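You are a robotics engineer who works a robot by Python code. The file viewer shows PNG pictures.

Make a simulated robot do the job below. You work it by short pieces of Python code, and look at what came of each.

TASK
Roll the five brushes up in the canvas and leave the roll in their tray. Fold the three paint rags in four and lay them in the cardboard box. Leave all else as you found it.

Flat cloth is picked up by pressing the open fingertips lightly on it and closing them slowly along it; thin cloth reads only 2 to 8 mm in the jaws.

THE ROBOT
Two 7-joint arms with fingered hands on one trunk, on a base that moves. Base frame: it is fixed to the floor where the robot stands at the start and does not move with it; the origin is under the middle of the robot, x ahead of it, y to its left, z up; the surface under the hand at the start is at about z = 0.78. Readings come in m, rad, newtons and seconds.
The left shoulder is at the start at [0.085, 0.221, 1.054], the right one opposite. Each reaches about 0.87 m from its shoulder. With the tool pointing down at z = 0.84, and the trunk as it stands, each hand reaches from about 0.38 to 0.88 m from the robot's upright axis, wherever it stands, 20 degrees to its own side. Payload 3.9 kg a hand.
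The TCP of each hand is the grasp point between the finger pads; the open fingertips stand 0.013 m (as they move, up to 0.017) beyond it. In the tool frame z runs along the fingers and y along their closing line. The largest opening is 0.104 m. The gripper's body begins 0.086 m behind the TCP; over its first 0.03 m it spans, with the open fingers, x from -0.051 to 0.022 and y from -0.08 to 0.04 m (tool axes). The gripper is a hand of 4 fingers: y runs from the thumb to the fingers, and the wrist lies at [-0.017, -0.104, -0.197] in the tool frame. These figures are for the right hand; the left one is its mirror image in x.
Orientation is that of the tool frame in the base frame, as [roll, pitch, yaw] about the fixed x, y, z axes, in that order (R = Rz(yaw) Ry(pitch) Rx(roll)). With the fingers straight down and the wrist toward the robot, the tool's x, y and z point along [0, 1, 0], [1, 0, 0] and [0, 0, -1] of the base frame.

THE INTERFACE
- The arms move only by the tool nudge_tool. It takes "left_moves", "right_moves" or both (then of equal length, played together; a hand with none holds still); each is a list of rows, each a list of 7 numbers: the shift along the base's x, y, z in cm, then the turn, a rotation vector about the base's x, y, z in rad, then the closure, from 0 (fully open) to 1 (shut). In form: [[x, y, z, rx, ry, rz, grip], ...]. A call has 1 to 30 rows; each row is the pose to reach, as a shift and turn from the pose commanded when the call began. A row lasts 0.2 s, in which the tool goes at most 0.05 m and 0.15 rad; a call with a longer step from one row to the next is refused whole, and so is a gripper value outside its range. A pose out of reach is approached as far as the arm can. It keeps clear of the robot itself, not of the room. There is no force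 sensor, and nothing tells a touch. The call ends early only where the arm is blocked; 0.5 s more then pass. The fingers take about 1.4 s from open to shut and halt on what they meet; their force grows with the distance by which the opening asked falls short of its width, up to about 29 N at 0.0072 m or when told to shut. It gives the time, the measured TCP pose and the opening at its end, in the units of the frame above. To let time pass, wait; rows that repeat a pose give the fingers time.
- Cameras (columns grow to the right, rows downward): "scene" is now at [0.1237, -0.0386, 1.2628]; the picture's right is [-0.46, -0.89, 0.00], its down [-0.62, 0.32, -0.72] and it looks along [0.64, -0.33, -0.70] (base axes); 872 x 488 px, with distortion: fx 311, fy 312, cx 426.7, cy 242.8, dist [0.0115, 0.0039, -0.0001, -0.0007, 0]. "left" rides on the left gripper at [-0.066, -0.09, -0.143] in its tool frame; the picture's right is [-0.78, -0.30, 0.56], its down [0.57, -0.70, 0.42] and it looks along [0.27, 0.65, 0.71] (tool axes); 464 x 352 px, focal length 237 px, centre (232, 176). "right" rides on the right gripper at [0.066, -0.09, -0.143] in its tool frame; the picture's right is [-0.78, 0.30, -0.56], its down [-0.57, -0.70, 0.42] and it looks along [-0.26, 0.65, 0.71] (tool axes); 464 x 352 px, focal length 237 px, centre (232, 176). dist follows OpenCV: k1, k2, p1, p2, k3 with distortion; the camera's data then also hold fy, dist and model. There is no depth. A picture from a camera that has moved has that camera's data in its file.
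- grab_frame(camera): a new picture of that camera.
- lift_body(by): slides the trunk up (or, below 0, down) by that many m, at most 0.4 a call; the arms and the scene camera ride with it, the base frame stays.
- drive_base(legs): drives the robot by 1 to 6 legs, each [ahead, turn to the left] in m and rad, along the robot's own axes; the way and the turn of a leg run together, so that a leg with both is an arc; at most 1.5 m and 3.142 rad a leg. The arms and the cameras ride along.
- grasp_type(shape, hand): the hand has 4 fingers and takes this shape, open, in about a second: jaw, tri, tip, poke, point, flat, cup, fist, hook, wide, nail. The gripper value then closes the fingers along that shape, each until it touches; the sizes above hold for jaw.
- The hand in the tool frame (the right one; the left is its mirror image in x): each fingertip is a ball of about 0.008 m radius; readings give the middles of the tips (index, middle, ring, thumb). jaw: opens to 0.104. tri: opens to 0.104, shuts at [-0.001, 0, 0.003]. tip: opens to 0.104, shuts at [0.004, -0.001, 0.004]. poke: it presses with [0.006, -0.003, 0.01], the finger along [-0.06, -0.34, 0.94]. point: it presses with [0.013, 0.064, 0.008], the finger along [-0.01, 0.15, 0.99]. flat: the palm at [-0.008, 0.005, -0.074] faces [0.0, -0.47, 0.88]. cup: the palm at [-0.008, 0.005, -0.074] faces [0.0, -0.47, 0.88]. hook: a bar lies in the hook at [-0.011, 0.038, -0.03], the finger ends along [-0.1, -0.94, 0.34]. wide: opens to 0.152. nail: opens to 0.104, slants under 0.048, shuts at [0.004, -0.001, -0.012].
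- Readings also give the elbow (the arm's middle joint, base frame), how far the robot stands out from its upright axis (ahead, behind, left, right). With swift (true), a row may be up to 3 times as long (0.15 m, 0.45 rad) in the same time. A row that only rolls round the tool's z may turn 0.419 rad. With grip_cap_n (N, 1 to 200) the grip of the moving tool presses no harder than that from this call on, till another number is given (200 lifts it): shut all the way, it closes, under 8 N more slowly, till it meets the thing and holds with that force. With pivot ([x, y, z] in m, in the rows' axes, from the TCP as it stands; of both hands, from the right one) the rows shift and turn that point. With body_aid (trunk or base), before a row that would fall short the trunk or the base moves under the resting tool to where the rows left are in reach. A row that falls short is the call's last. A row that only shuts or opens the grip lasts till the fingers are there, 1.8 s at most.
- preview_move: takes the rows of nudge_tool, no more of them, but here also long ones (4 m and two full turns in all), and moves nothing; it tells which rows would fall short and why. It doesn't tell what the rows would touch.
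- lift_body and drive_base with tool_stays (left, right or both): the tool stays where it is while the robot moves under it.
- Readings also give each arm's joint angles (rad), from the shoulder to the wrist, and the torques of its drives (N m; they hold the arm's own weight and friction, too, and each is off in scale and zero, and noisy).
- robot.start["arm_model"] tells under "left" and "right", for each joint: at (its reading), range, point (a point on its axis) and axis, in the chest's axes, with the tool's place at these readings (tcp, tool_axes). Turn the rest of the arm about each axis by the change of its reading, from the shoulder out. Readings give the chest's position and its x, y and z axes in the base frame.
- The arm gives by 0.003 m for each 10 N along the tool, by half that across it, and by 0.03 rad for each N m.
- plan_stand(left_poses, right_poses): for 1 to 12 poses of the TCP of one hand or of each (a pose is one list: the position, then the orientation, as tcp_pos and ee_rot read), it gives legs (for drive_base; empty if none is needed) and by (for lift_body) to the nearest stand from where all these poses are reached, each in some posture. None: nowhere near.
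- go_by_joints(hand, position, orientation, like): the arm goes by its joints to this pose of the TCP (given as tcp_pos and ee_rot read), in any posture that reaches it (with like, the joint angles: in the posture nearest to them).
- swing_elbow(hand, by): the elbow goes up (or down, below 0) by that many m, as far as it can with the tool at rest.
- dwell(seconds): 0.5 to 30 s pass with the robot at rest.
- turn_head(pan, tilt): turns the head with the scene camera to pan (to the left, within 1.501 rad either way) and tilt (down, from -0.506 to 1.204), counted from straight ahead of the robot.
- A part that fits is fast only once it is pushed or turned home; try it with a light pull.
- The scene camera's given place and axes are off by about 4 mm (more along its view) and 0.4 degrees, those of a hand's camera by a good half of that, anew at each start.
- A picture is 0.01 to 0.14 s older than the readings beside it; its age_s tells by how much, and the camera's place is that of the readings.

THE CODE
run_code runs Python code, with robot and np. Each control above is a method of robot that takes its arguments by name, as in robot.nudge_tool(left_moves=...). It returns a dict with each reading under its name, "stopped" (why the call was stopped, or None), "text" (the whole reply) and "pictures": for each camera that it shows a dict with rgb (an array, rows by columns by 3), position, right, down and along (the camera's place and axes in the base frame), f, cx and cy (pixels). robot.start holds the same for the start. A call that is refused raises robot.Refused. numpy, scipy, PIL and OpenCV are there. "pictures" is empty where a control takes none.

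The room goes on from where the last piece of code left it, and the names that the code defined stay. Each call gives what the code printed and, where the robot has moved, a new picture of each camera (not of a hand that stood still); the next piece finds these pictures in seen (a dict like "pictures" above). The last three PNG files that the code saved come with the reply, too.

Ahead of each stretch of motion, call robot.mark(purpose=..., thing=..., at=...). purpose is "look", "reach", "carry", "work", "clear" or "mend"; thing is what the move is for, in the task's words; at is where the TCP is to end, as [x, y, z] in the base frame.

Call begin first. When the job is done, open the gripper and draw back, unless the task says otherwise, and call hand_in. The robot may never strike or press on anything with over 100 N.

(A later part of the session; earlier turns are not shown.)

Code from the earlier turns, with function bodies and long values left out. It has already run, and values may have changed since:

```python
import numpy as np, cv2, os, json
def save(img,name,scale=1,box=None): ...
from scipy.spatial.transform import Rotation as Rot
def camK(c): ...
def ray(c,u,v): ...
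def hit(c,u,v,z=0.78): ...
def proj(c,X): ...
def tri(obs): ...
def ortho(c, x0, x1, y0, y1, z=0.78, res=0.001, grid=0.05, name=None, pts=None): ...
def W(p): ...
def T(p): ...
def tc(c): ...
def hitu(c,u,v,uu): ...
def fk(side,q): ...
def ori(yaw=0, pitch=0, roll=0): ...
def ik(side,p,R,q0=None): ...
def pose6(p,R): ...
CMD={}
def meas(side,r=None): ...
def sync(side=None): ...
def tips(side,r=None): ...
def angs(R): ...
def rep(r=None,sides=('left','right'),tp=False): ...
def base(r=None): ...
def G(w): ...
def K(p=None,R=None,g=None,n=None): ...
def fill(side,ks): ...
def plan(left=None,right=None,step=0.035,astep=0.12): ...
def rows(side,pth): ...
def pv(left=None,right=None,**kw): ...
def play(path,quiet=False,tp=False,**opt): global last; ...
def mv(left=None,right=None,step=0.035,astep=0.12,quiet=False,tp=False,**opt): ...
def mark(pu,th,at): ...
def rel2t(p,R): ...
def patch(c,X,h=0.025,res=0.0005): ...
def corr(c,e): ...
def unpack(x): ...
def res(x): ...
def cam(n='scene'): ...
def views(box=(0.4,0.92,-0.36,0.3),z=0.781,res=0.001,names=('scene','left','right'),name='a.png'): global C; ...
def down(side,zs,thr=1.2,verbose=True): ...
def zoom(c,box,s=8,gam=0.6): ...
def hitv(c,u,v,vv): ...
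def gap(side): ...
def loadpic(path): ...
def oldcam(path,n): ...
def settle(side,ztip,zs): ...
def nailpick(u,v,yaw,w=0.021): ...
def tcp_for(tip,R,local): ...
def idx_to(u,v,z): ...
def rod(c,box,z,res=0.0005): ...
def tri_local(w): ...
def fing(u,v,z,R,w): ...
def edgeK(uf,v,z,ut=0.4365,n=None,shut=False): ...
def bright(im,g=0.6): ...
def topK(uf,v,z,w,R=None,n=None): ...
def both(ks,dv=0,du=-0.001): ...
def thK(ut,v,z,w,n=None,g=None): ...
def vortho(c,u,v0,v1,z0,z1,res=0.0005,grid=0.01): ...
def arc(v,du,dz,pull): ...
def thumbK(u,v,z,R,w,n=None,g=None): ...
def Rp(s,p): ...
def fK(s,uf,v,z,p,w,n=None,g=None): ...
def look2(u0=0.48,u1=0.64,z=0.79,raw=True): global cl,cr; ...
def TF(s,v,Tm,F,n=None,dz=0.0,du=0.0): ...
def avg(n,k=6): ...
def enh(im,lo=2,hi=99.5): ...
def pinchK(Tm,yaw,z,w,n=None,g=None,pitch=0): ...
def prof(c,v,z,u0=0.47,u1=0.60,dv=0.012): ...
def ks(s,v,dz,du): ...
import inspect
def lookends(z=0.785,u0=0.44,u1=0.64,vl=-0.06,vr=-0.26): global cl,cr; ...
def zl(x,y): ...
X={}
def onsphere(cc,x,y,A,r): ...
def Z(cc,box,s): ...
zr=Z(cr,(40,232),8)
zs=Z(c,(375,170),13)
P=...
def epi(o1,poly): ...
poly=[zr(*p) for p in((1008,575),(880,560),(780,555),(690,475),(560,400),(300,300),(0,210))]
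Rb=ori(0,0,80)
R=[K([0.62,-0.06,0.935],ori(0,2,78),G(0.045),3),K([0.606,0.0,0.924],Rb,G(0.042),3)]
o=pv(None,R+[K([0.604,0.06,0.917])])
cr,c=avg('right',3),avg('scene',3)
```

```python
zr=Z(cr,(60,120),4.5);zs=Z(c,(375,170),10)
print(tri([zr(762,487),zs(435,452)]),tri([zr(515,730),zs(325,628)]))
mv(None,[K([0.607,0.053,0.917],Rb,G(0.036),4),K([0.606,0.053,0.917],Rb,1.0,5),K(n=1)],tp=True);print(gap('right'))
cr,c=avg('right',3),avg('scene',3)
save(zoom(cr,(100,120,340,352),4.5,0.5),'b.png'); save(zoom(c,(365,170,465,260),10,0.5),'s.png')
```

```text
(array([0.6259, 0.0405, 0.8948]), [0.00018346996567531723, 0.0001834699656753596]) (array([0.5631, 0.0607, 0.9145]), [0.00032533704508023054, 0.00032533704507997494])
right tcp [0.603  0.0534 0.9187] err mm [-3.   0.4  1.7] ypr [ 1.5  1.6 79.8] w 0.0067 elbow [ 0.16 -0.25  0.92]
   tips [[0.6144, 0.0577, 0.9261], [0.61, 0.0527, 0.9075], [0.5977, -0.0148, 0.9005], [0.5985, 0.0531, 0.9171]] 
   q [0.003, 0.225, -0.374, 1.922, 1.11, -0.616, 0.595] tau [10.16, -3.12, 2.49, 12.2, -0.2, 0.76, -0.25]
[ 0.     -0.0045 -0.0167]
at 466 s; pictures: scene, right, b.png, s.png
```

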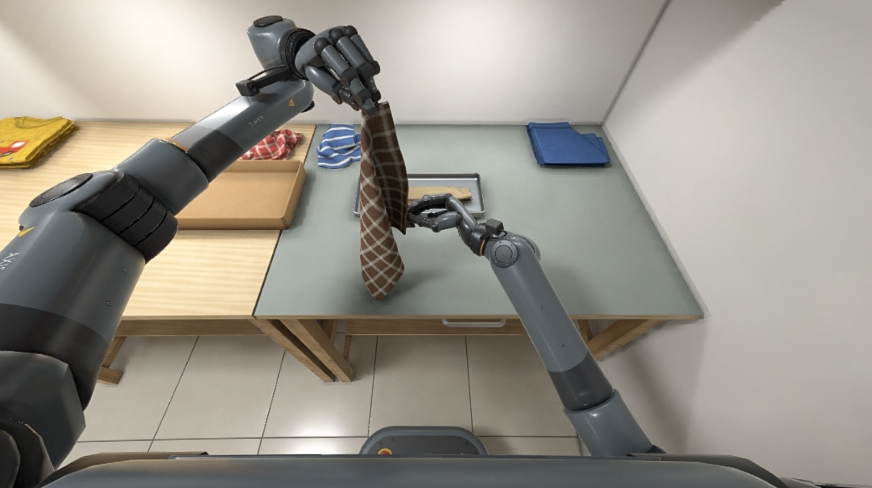

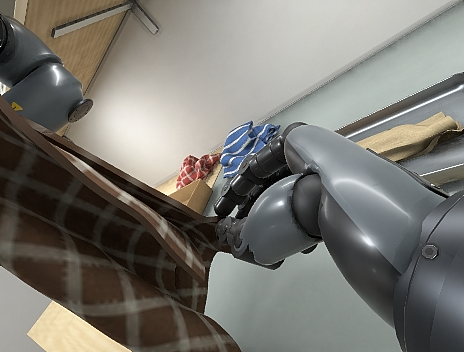

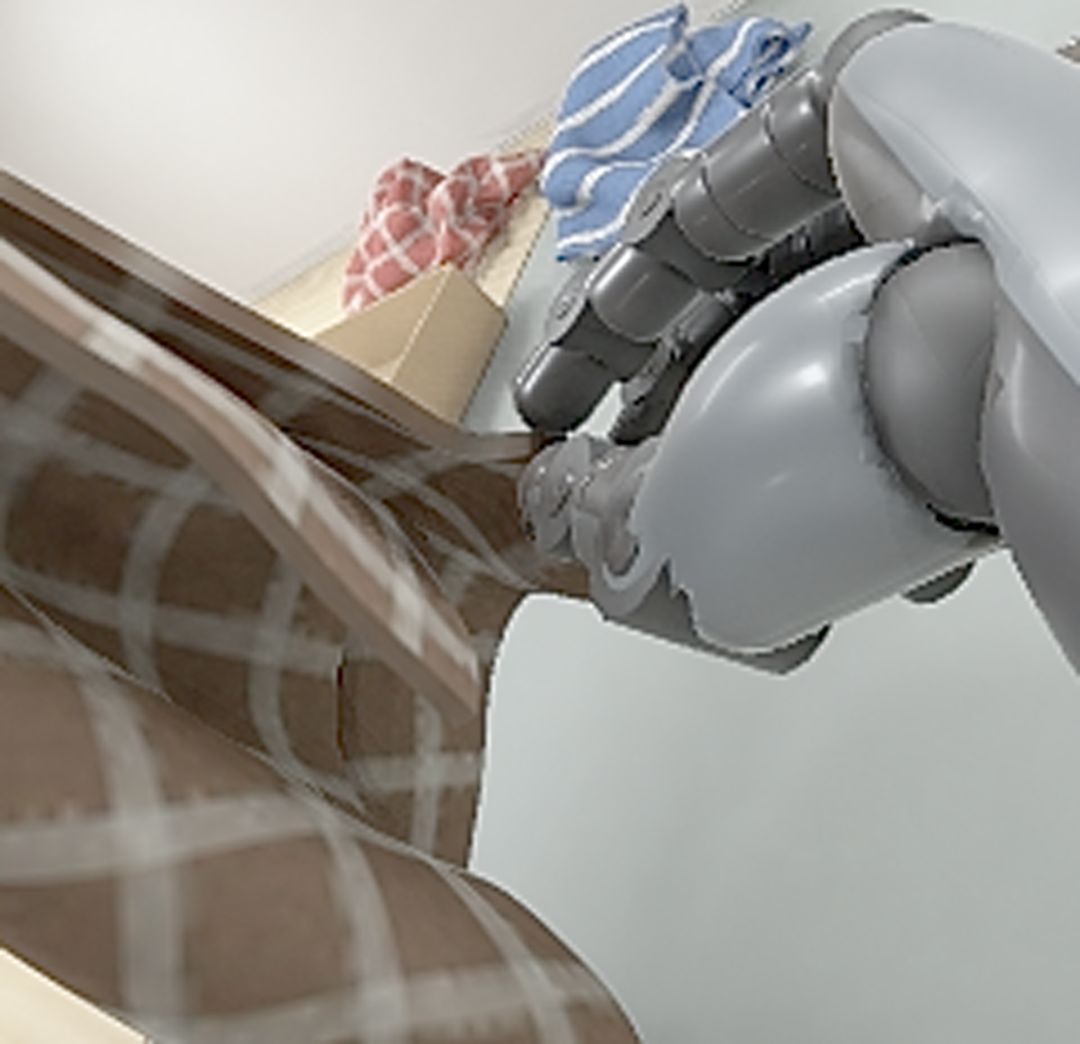

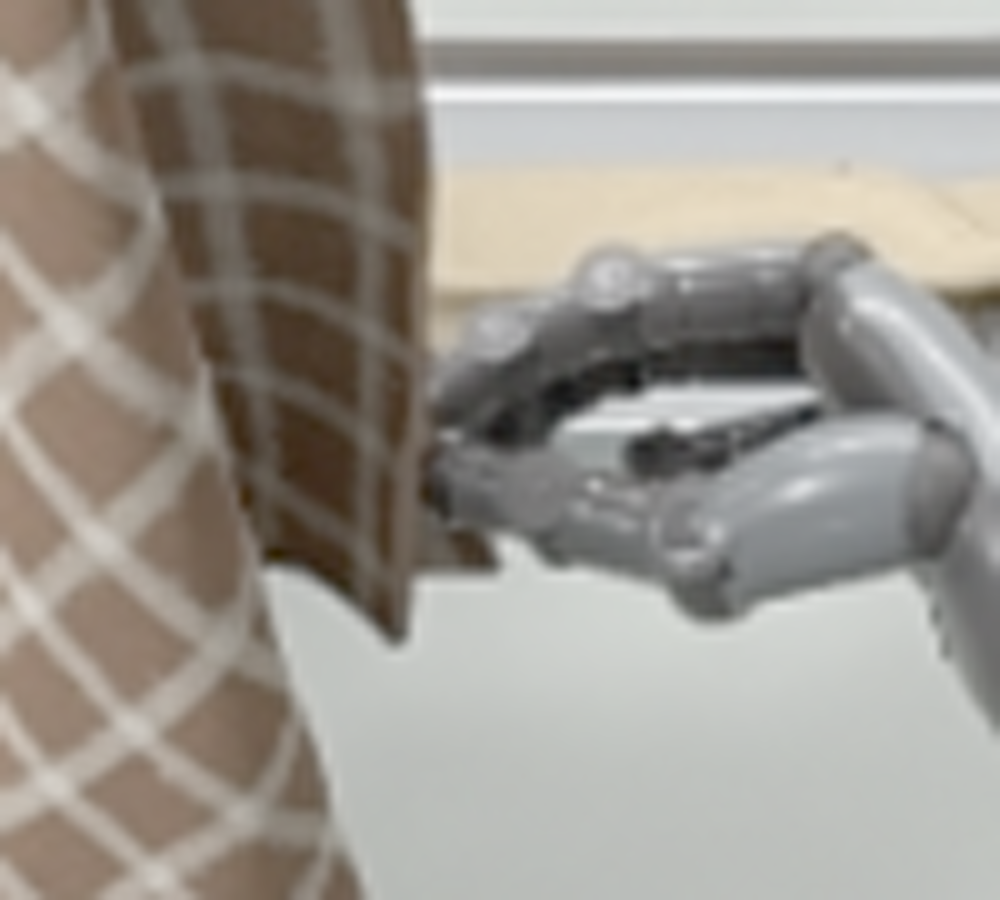

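```python
mark('work','brown rag',[0.60,-0.08,1.125])
def spread(pl1,pr1,Rl1,Rr1,N=20,dmid=None):
    pl0,Rl0,_=CMD['left'];pr0,Rr0,_=CMD['right'];pl1=np.array(pl1);pr1=np.array(pr1)
    d0,d1=pl0-pr0,pl1-pr1;L0,L1=np.linalg.norm(d0),np.linalg.norm(d1)
    ax=np.cross(d0,d1);an=np.arccos(d0@d1/L0/L1);ax=ax/np.linalg.norm(ax)
    rl=Rot.from_matrix(Rl1@Rl0.T).as_rotvec();rr=Rot.from_matrix(Rr1@Rr0.T).as_rotvec()
    L=[];R=[]
    for i in range(1,N+1):
        x=i/N;t=0.5*(x+x*x*(3-2*x))
        d=Rot.from_rotvec(ax*an*t).apply(d0/L0)*(L0+(L1-L0)*t-0.015*np.sin(np.pi*t))
        pl=pl0+(pl1-pl0)*t
        L.append(K(pl,Rot.from_rotvec(rl*t).as_matrix()@Rl0,None,1));R.append(K(pl-d,Rot.from_rotvec(rr*t).as_matrix()@Rr0,None,1))
    return L,R
L,R=spread([0.60,0.17,1.125],[0.60,-0.08,1.125],ori(-20,25),ori(0,20,15),22)
o=pv(L,R)
if 'every row' in o['text']: mv(L,R,tp=True);print(gap('left'),gap('right'))
cl,cr,c=cam('left'),cam('right'),cam('scene')
save(np.hstack([bright(cl['rgb']),bright(cr['rgb'])]),'b.png',1.7); save(zoom(c,(290,60,570,320),4,0.6),'s.png')
```

```text
every row is in reach
left fingertips at the last pose, as now bent (base frame): [[0.626, 0.019, 1.128], [0.619, 0.046, 1.127], [0.609, 0.075, 1.183], [0.622, 0.031, 1.13]]
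right fingertips at the last pose, as now bent (base frame): [[0.578, -0.205, 1.13], [0.569, -0.222, 1.125], [0.529, -0.247, 1.176], [0.56, -0.209, 1.125]]
left tcp [0.5963 0.1684 1.1266] err mm [-3.7 -1.6  1.6] ypr [-20.   25.4   0.1] w 0.0 elbow [0.21 0.51 1.33]
   tips [[0.6059, 0.1567, 1.1279], [0.5926, 0.181, 1.1267], [0.576, 0.2079, 1.1828], [0.6002, 0.1663, 1.1301]] 
   q [2.053, 1.745, -2.183, 2.51, 0.386, -0.604, 1.553] tau [8.4, 0.47, 8.59, -1.69, -0.54, -0.29, 0.22]
right tcp [ 0.598  -0.0801  1.1271] err mm [-2.  -0.1  2.1] ypr [ 0.1 20.1 14.8] w 0.0002 elbow [ 0.31 -0.32  1.  ]
   tips [[0.6046, -0.073, 1.1284], [0.6071, -0.0906, 1.1239], [0.5725, -0.1241, 1.176], [0.5981, -0.08, 1.1269]] 
   q [0.501, 0.541, -0.405, 2.421, 0.236, -1.672, 0.99] tau [11.57, 2.11, 5.96, 5.85, -1.4, 0.57, -0.21]
[-0.0092 -0.0285 -0.0269] [-0.01   -0.0076 -0.0199]
at 472 s; pictures: scene, right, left, b.png, s.png
```

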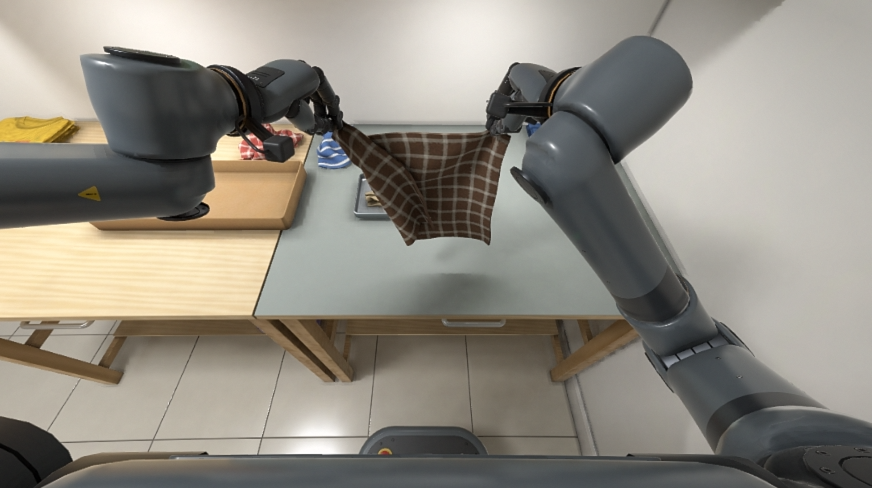

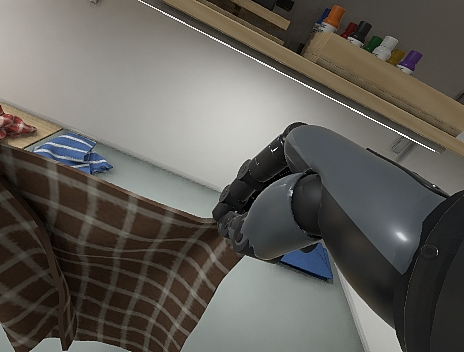

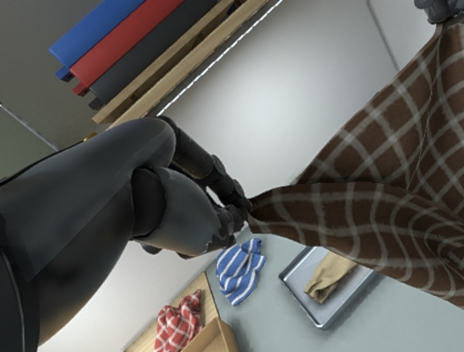

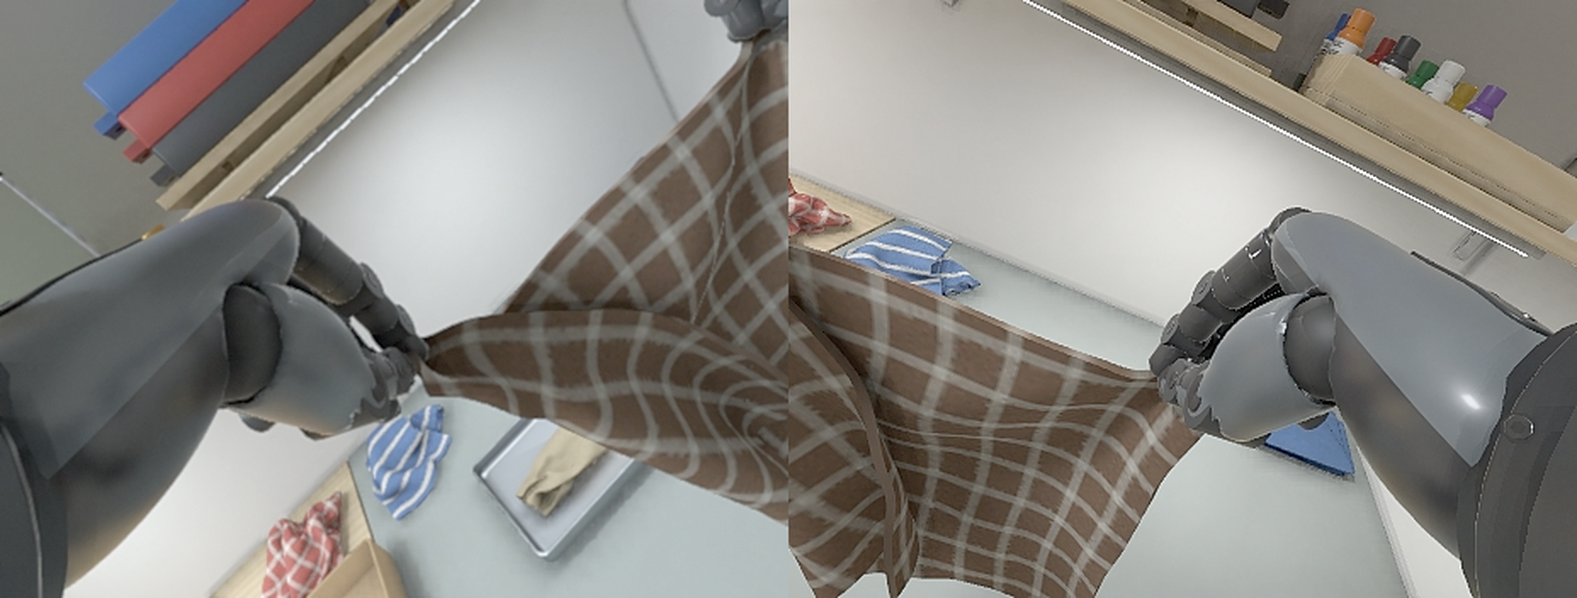

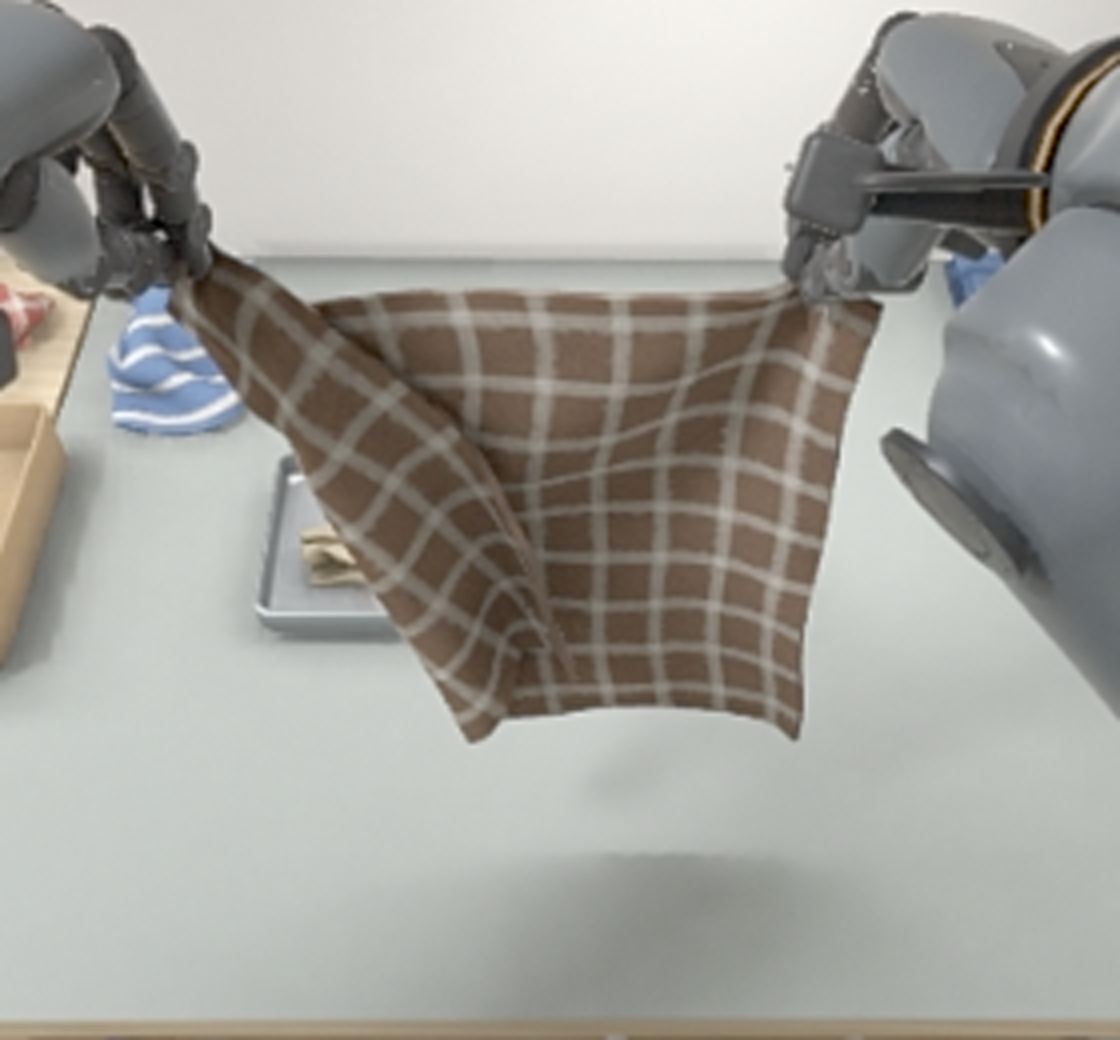

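```python
L=[K([0.615,0.179,1.125],ori(-60,80),1.0,12)]
R=[K([0.615,-0.08,1.125],ori(0,25,15),1.0,12)]
o=pv(L,R)
if 'every row' in o['text']: mv(L,R,tp=True);print(gap('left'),gap('right'))
cl,cr,c=cam('left'),cam('right'),cam('scene')
save(np.hstack([bright(cl['rgb']),bright(cr['rgb'])]),'b.png',1.7); save(zoom(c,(290,60,570,320),4,0.6),'s.png')
```

```text
left hand would fall short: row 5 (row 5: joint 7 at its end (1 is at the shoulder); short by 0.002 m and 0.087 rad; another posture of the arm reaches the last pose; with body_aid the robot looks for a place from which the rows are in reach)
left fingertips at the last pose, as now bent (base frame): [[0.63, 0.029, 1.138], [0.645, 0.046, 1.121], [0.645, 0.108, 1.133], [0.635, 0.038, 1.133]]
right fingertips at the last pose, as now bent (base frame): [[0.587, -0.208, 1.129], [0.585, -0.226, 1.125], [0.54, -0.249, 1.174], [0.579, -0.213, 1.127]]
at 474 s; pictures: scene, b.png, s.png
```

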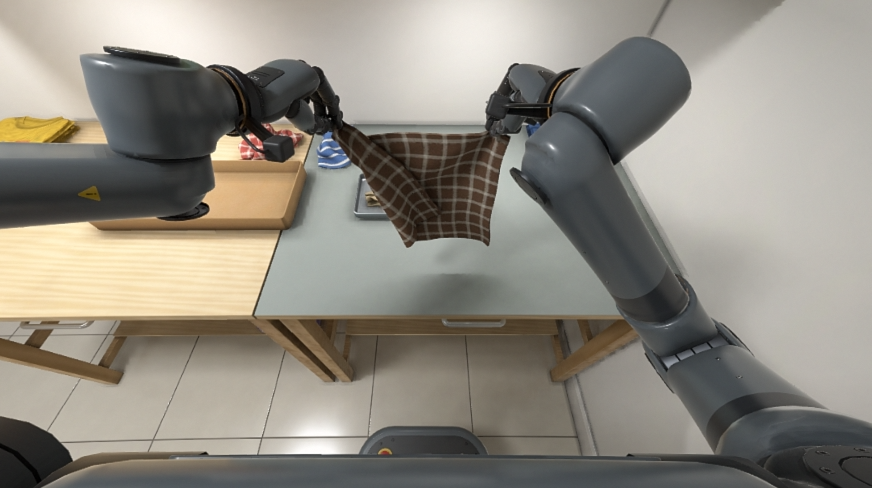

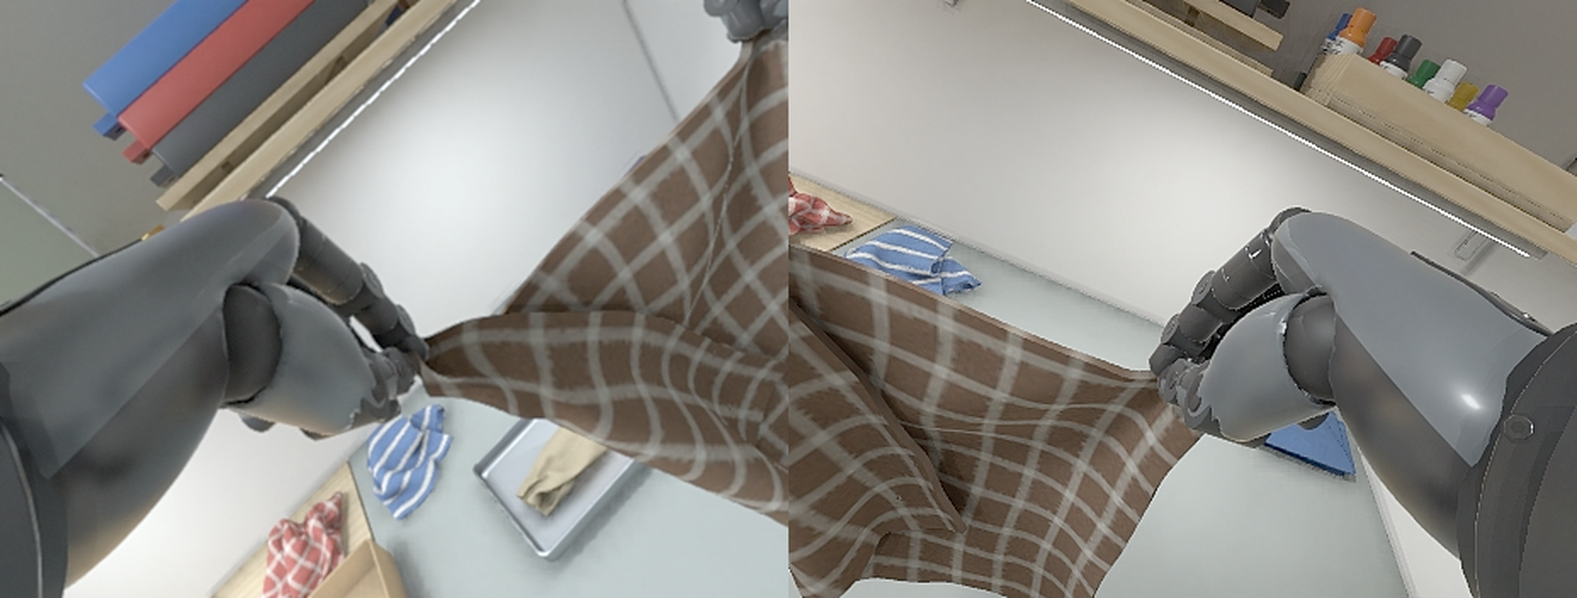

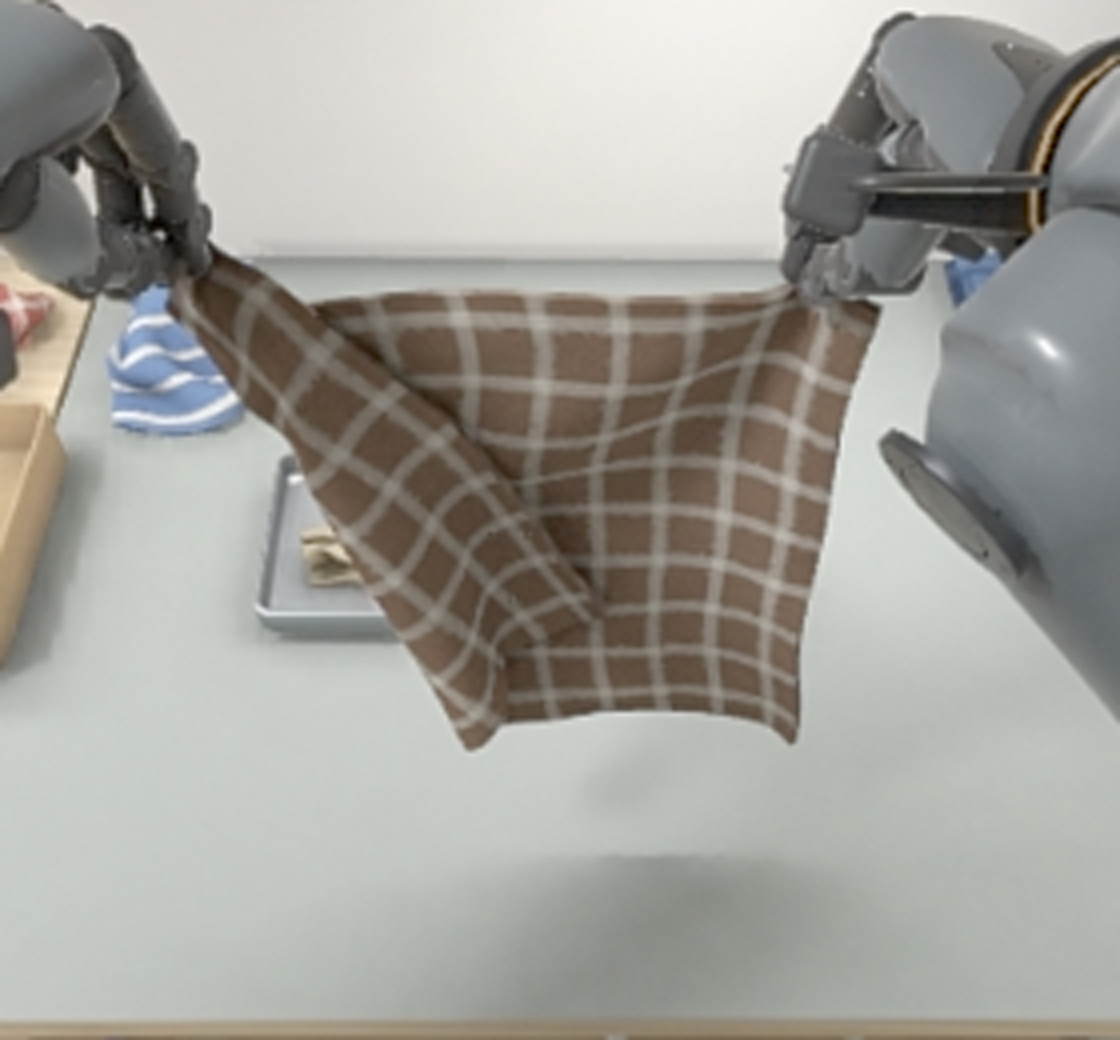

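```python
L=[K([0.63,0.179,1.125],ori(-105,65),1.0,15)]
R=[K([0.63,-0.08,1.125],ori(0,25,15),1.0,15)]
o=pv(L,R)
if 'every row' not in o['text']:
    last=robot.swing_elbow(hand='left',by=-0.2);rep()
    o=pv(L,R)
if 'every row' in o['text']: mv(L,R,tp=True);print(gap('left'),gap('right'))
cl,cr,c=cam('left'),cam('right'),cam('scene')
save(np.hstack([bright(cl['rgb']),bright(cr['rgb'])]),'b.png',1.7); save(zoom(c,(290,60,570,320),4,0.6),'s.png')
```

```text
left hand would fall short: row 4 (row 4: the arm can't take that pose from this posture; short by 0.002 m and 0.087 rad; another posture of the arm reaches the last pose; with body_aid the robot looks for a place from which the rows are in reach)
left fingertips at the last pose, as now bent (base frame): [[0.639, 0.03, 1.136], [0.663, 0.035, 1.122], [0.705, 0.074, 1.15], [0.65, 0.034, 1.132]]
right fingertips at the last pose, as now bent (base frame): [[0.602, -0.211, 1.129], [0.6, -0.229, 1.125], [0.555, -0.252, 1.174], [0.594, -0.217, 1.127]]
left tcp [0.5966 0.1686 1.1267] err mm [-3.4 -1.4  1.7] ypr [-20.   25.4   0.4] w 0.0 elbow [0.21 0.51 1.33]
right tcp [ 0.5976 -0.0797  1.1263] err mm [-2.4  0.3  1.3] ypr [ 0.1 20.1 14.8] w 0.0002 elbow [ 0.31 -0.32  1.  ]
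left hand would fall short: row 4 (row 4: the arm can't take that pose from this posture; short by 0.002 m and 0.087 rad; another posture of the arm reaches the last pose; with body_aid the robot looks for a place from which the rows are in reach)
left fingertips at the last pose, as now bent (base frame): [[0.639, 0.03, 1.136], [0.663, 0.035, 1.122], [0.705, 0.074, 1.15], [0.65, 0.034, 1.132]]
right fingertips at the last pose, as now bent (base frame): [[0.602, -0.211, 1.129], [0.6, -0.229, 1.125], [0.555, -0.252, 1.174], [0.594, -0.217, 1.127]]
at 475 s; pictures: scene, b.png, s.png
```

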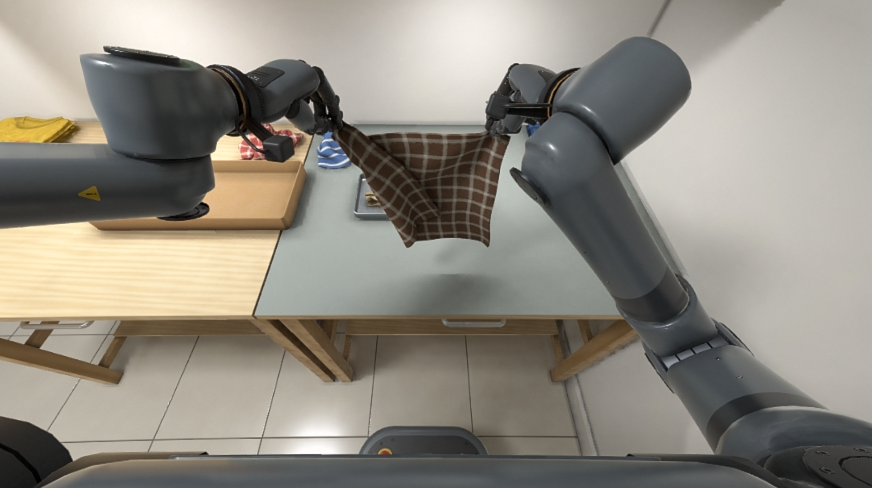

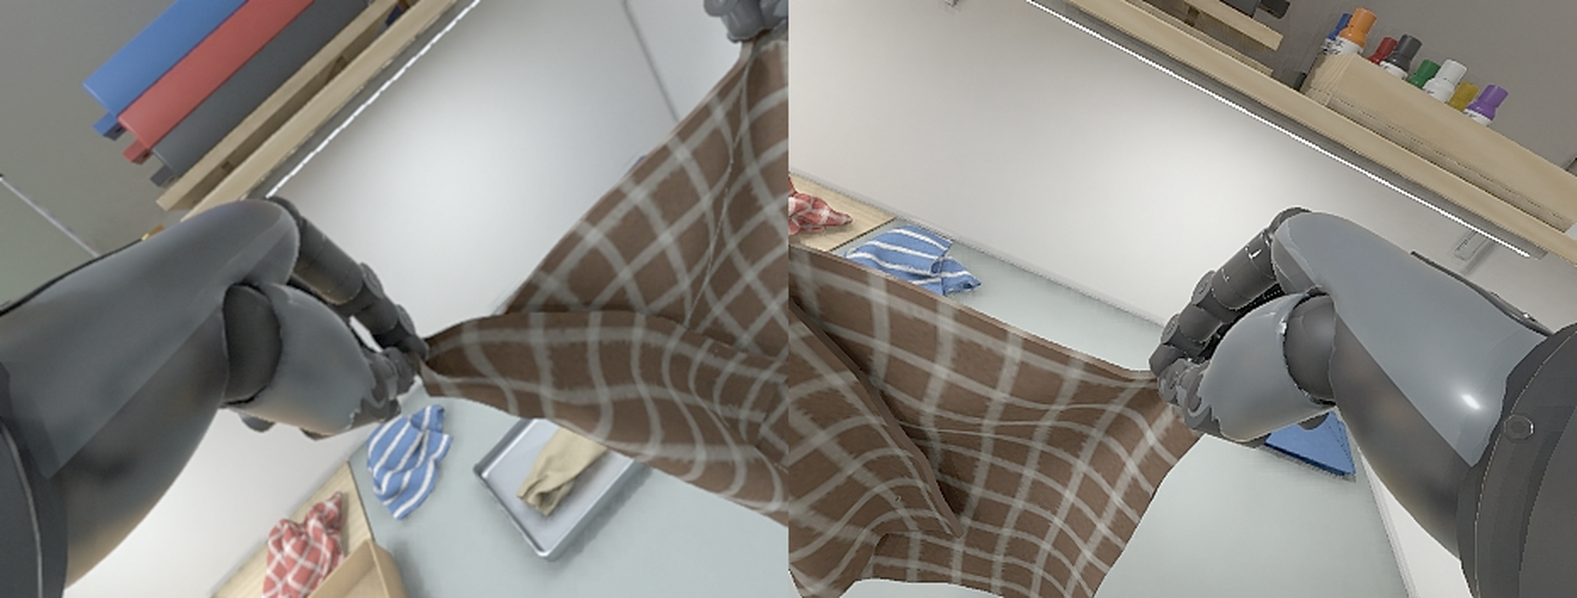

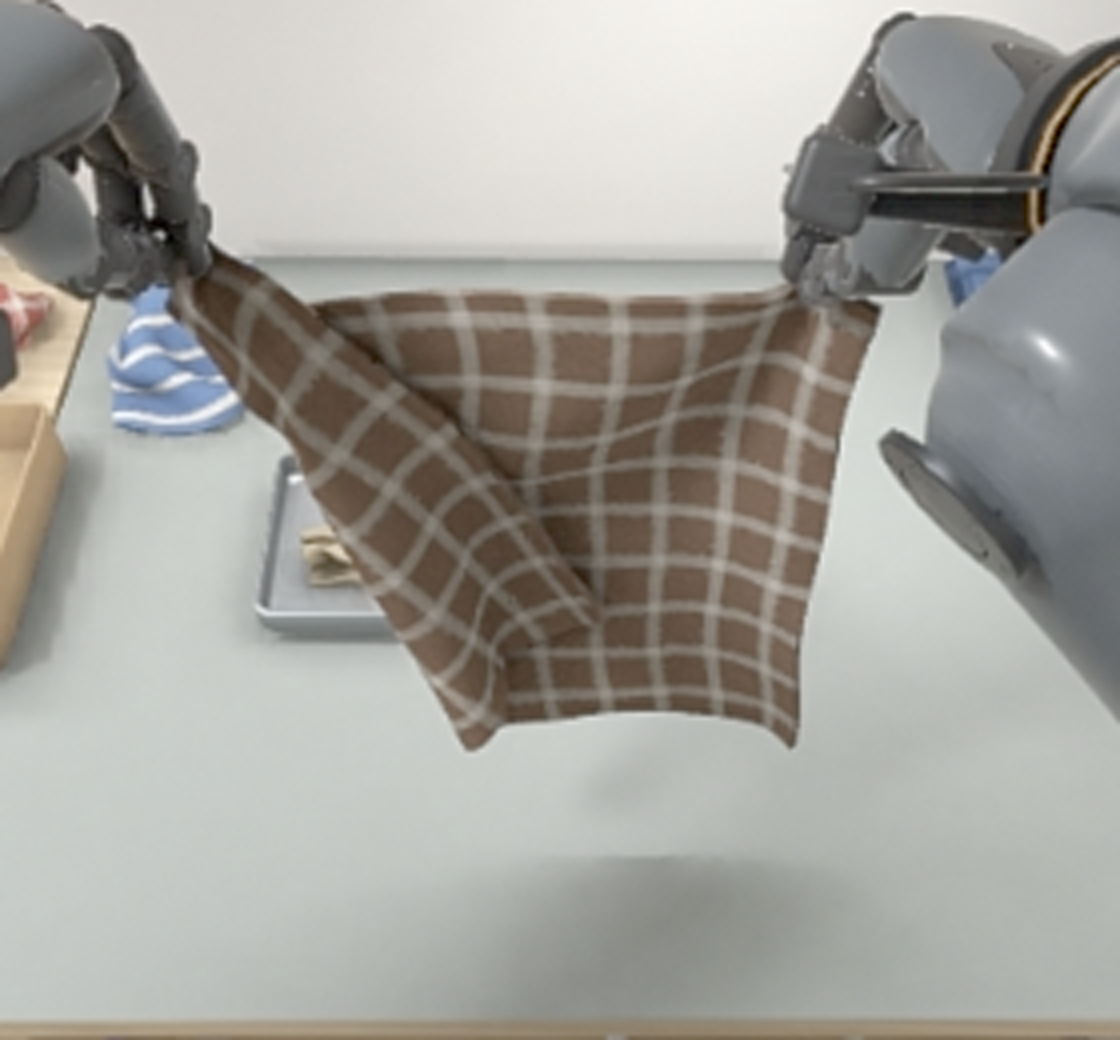

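```python
for um,ue in((0.66,0.67),(0.69,0.67),(0.72,0.68)):
    L=[K([um,0.172,1.12],ori(-32,25),1.0,4),K([ue,0.179,1.12],ori(-105,65),1.0,13)]
    R=[K([um,-0.08,1.12],ori(0,22,15),1.0,4),K([ue,-0.08,1.12],ori(0,25,15),1.0,13)]
    o=pv(L,R)
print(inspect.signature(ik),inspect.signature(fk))
```

```text
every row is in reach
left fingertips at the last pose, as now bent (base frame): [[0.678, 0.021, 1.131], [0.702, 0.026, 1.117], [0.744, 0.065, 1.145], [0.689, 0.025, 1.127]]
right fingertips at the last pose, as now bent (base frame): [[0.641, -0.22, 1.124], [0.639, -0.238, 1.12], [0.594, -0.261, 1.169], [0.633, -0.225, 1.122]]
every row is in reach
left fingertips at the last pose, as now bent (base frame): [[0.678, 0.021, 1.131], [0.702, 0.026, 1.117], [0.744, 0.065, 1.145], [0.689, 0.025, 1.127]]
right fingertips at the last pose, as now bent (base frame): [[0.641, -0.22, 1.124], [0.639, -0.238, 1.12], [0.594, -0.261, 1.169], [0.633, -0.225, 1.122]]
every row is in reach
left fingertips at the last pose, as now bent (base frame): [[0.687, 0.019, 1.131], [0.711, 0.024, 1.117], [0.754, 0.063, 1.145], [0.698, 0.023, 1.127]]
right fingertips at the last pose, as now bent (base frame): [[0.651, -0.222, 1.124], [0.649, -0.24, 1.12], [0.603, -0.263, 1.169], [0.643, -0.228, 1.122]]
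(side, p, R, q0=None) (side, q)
at 475 s; pictures: scene
```

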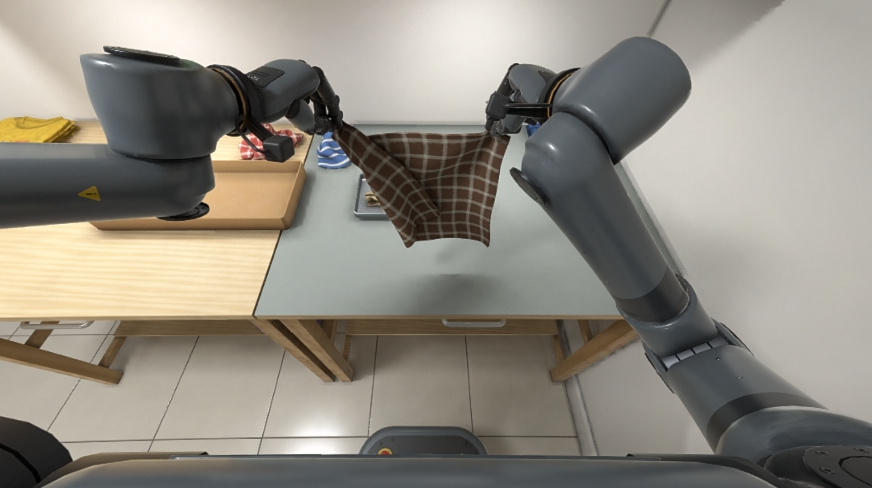

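```python
um,ue=0.66,0.665
L=[K([um,0.172,1.12],ori(-32,25),1.0,5),K([ue,0.179,1.12],ori(-105,65),1.0,13)]
R=[K([um,-0.08,1.12],ori(0,22,15),1.0,5),K([ue,-0.08,1.12],ori(0,25,15),1.0,13)]
o=pv(L,R)
if 'every row' in o['text']: mv(L,R,tp=True);print(gap('left'),gap('right'))
cl,cr,c=cam('left'),cam('right'),cam('scene')
save(np.hstack([bright(cl['rgb']),bright(cr['rgb'])]),'b.png',1.7); save(zoom(c,(290,40,570,300),4,0.6),'s.png')
```

```text
every row is in reach
left fingertips at the last pose, as now bent (base frame): [[0.673, 0.022, 1.131], [0.697, 0.027, 1.117], [0.739, 0.066, 1.145], [0.684, 0.026, 1.127]]
right fingertips at the last pose, as now bent (base frame): [[0.636, -0.219, 1.124], [0.634, -0.237, 1.12], [0.589, -0.26, 1.169], [0.628, -0.224, 1.122]]
left tcp [0.6619 0.1798 1.1222] err mm [-3.1  0.8  2.2] ypr [-104.8   64.7    0.2] w 0.0 elbow [0.4 0.4 1.2]
   tips [[0.6521, 0.1729, 1.1314], [0.6737, 0.183, 1.1174], [0.7067, 0.2309, 1.145], [0.661, 0.1788, 1.1277]] 
   q [1.306, 0.918, -1.737, 0.885, 0.49, 1.761, 1.145] tau [18.1, 8.27, 7.52, -2.41, 1.02, 0.79, 0.33]
right tcp [ 0.6624 -0.0791  1.122 ] err mm [-2.6  0.9  2. ] ypr [ 0.2 24.8 15. ] w 0.0002 elbow [ 0.32 -0.32  1.01]
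   tips [[0.669, -0.0721, 1.1238], [0.6715, -0.0898, 1.1195], [0.6323, -0.1228, 1.1686], [0.6625, -0.079, 1.1219]] 
   q [0.543, 0.529, -0.426, 2.225, 0.164, -1.475, 0.972] tau [13.15, 2.26, 6.8, 6.79, -1.67, 0.65, -0.11]
[-0.0092 -0.0285 -0.0269] [-0.01   -0.0076 -0.0199]
at 479 s; pictures: scene, right, left, b.png, s.png
```

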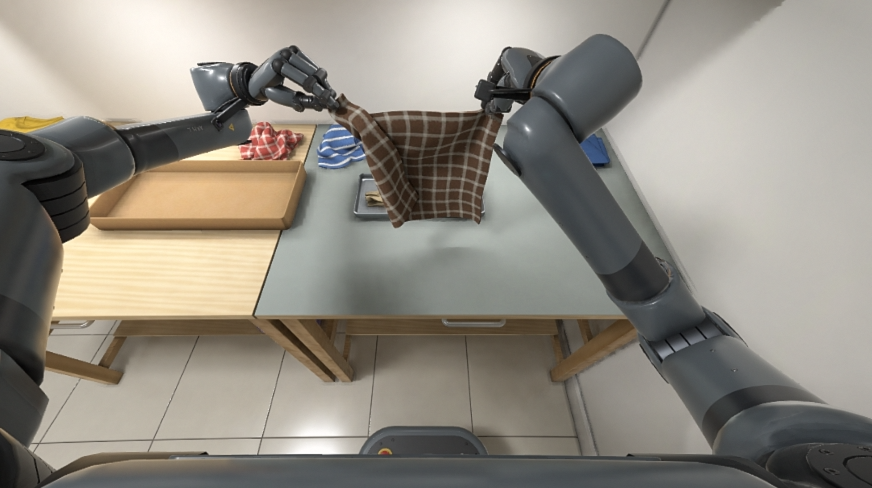

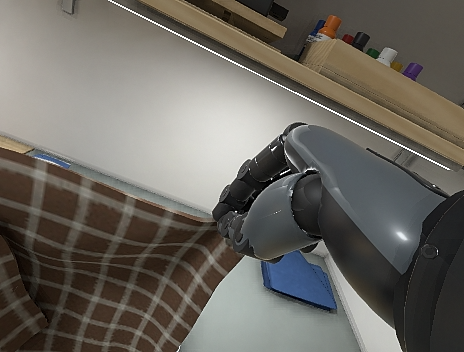

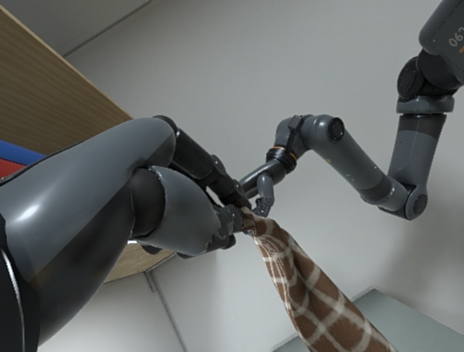

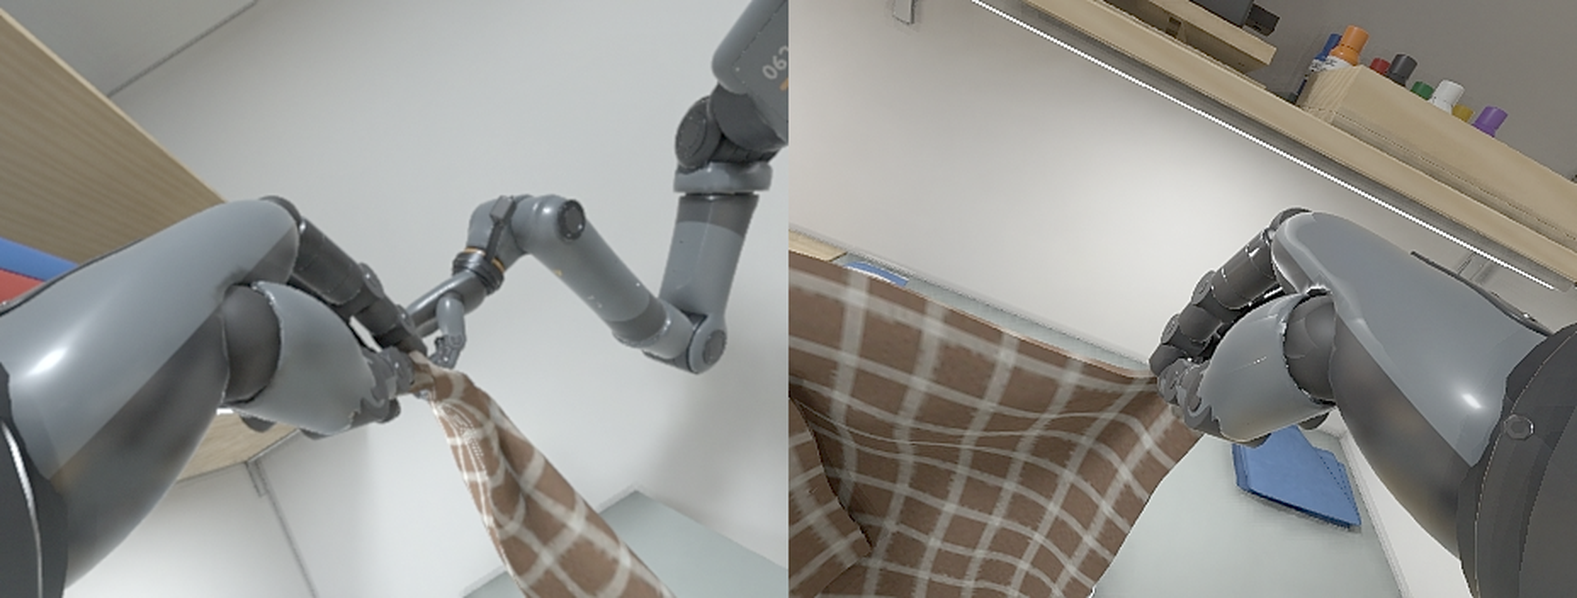

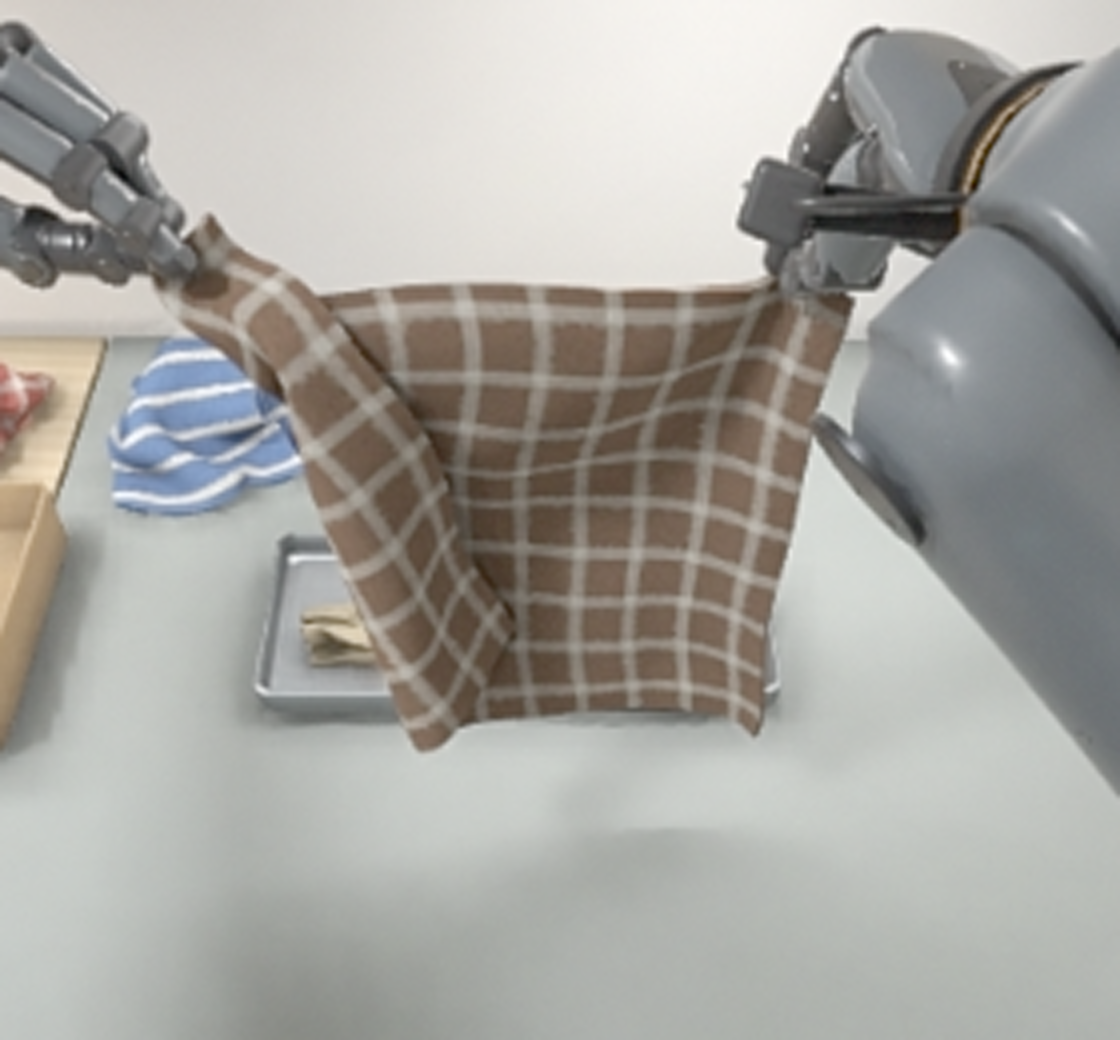

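```python
for yaw,p in((-115,-15),(-110,-5),(-105,5)):
    L=[K([0.64,0.181,1.105],ori(yaw,p),1.0,13)]
    R=[K([0.64,-0.08,1.105],ori(0,25,15),1.0,13)]
    o=pv(L,R)
    if 'every row' in o['text']: break
if 'every row' in o['text']: mv(L,R,tp=True);print(gap('left'),gap('right'))
cl,cr,c=cam('left'),cam('right'),cam('scene')
save(np.hstack([bright(cl['rgb']),bright(cr['rgb'])]),'b.png',1.7); save(zoom(c,(290,40,570,300),4,0.6),'s.png')
```

```text
every row is in reach
left fingertips at the last pose, as now bent (base frame): [[0.648, 0.031, 1.1], [0.673, 0.033, 1.112], [0.677, 0.007, 1.171], [0.657, 0.031, 1.107]]
right fingertips at the last pose, as now bent (base frame): [[0.612, -0.214, 1.109], [0.61, -0.231, 1.105], [0.564, -0.255, 1.154], [0.604, -0.219, 1.107]]
left tcp [0.6367 0.1778 1.1079] err mm [-3.3 -3.2  2.9] ypr [-115.1  -14.6    0.3] w 0.0 elbow [0.37 0.38 1.36]
   tips [[0.6247, 0.1708, 1.0976], [0.6487, 0.178, 1.112], [0.6592, 0.155, 1.172], [0.6336, 0.1718, 1.1085]] 
   q [1.981, 1.03, -2.059, 1.272, -0.545, 1.372, 1.45] tau [15.26, 5.51, 6.21, -4.83, 0.09, 0.78, 0.13]
right tcp [ 0.6372 -0.0794  1.1055] err mm [-2.8  0.6  0.5] ypr [ 0.3 24.8 15. ] w 0.0002 elbow [ 0.3  -0.32  0.99]
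   tips [[0.6438, -0.0724, 1.1073], [0.6464, -0.0901, 1.103], [0.6071, -0.1231, 1.1521], [0.6373, -0.0793, 1.1054]] 
   q [0.464, 0.534, -0.45, 2.307, 0.115, -1.478, 0.988] tau [11.81, 3.42, 8.03, 6.64, -2.17, 0.1, -0.32]
[-0.0087 -0.0285 -0.0278] [-0.01   -0.0076 -0.0199]
at 483 s; pictures: scene, right, left, b.png, s.png
```

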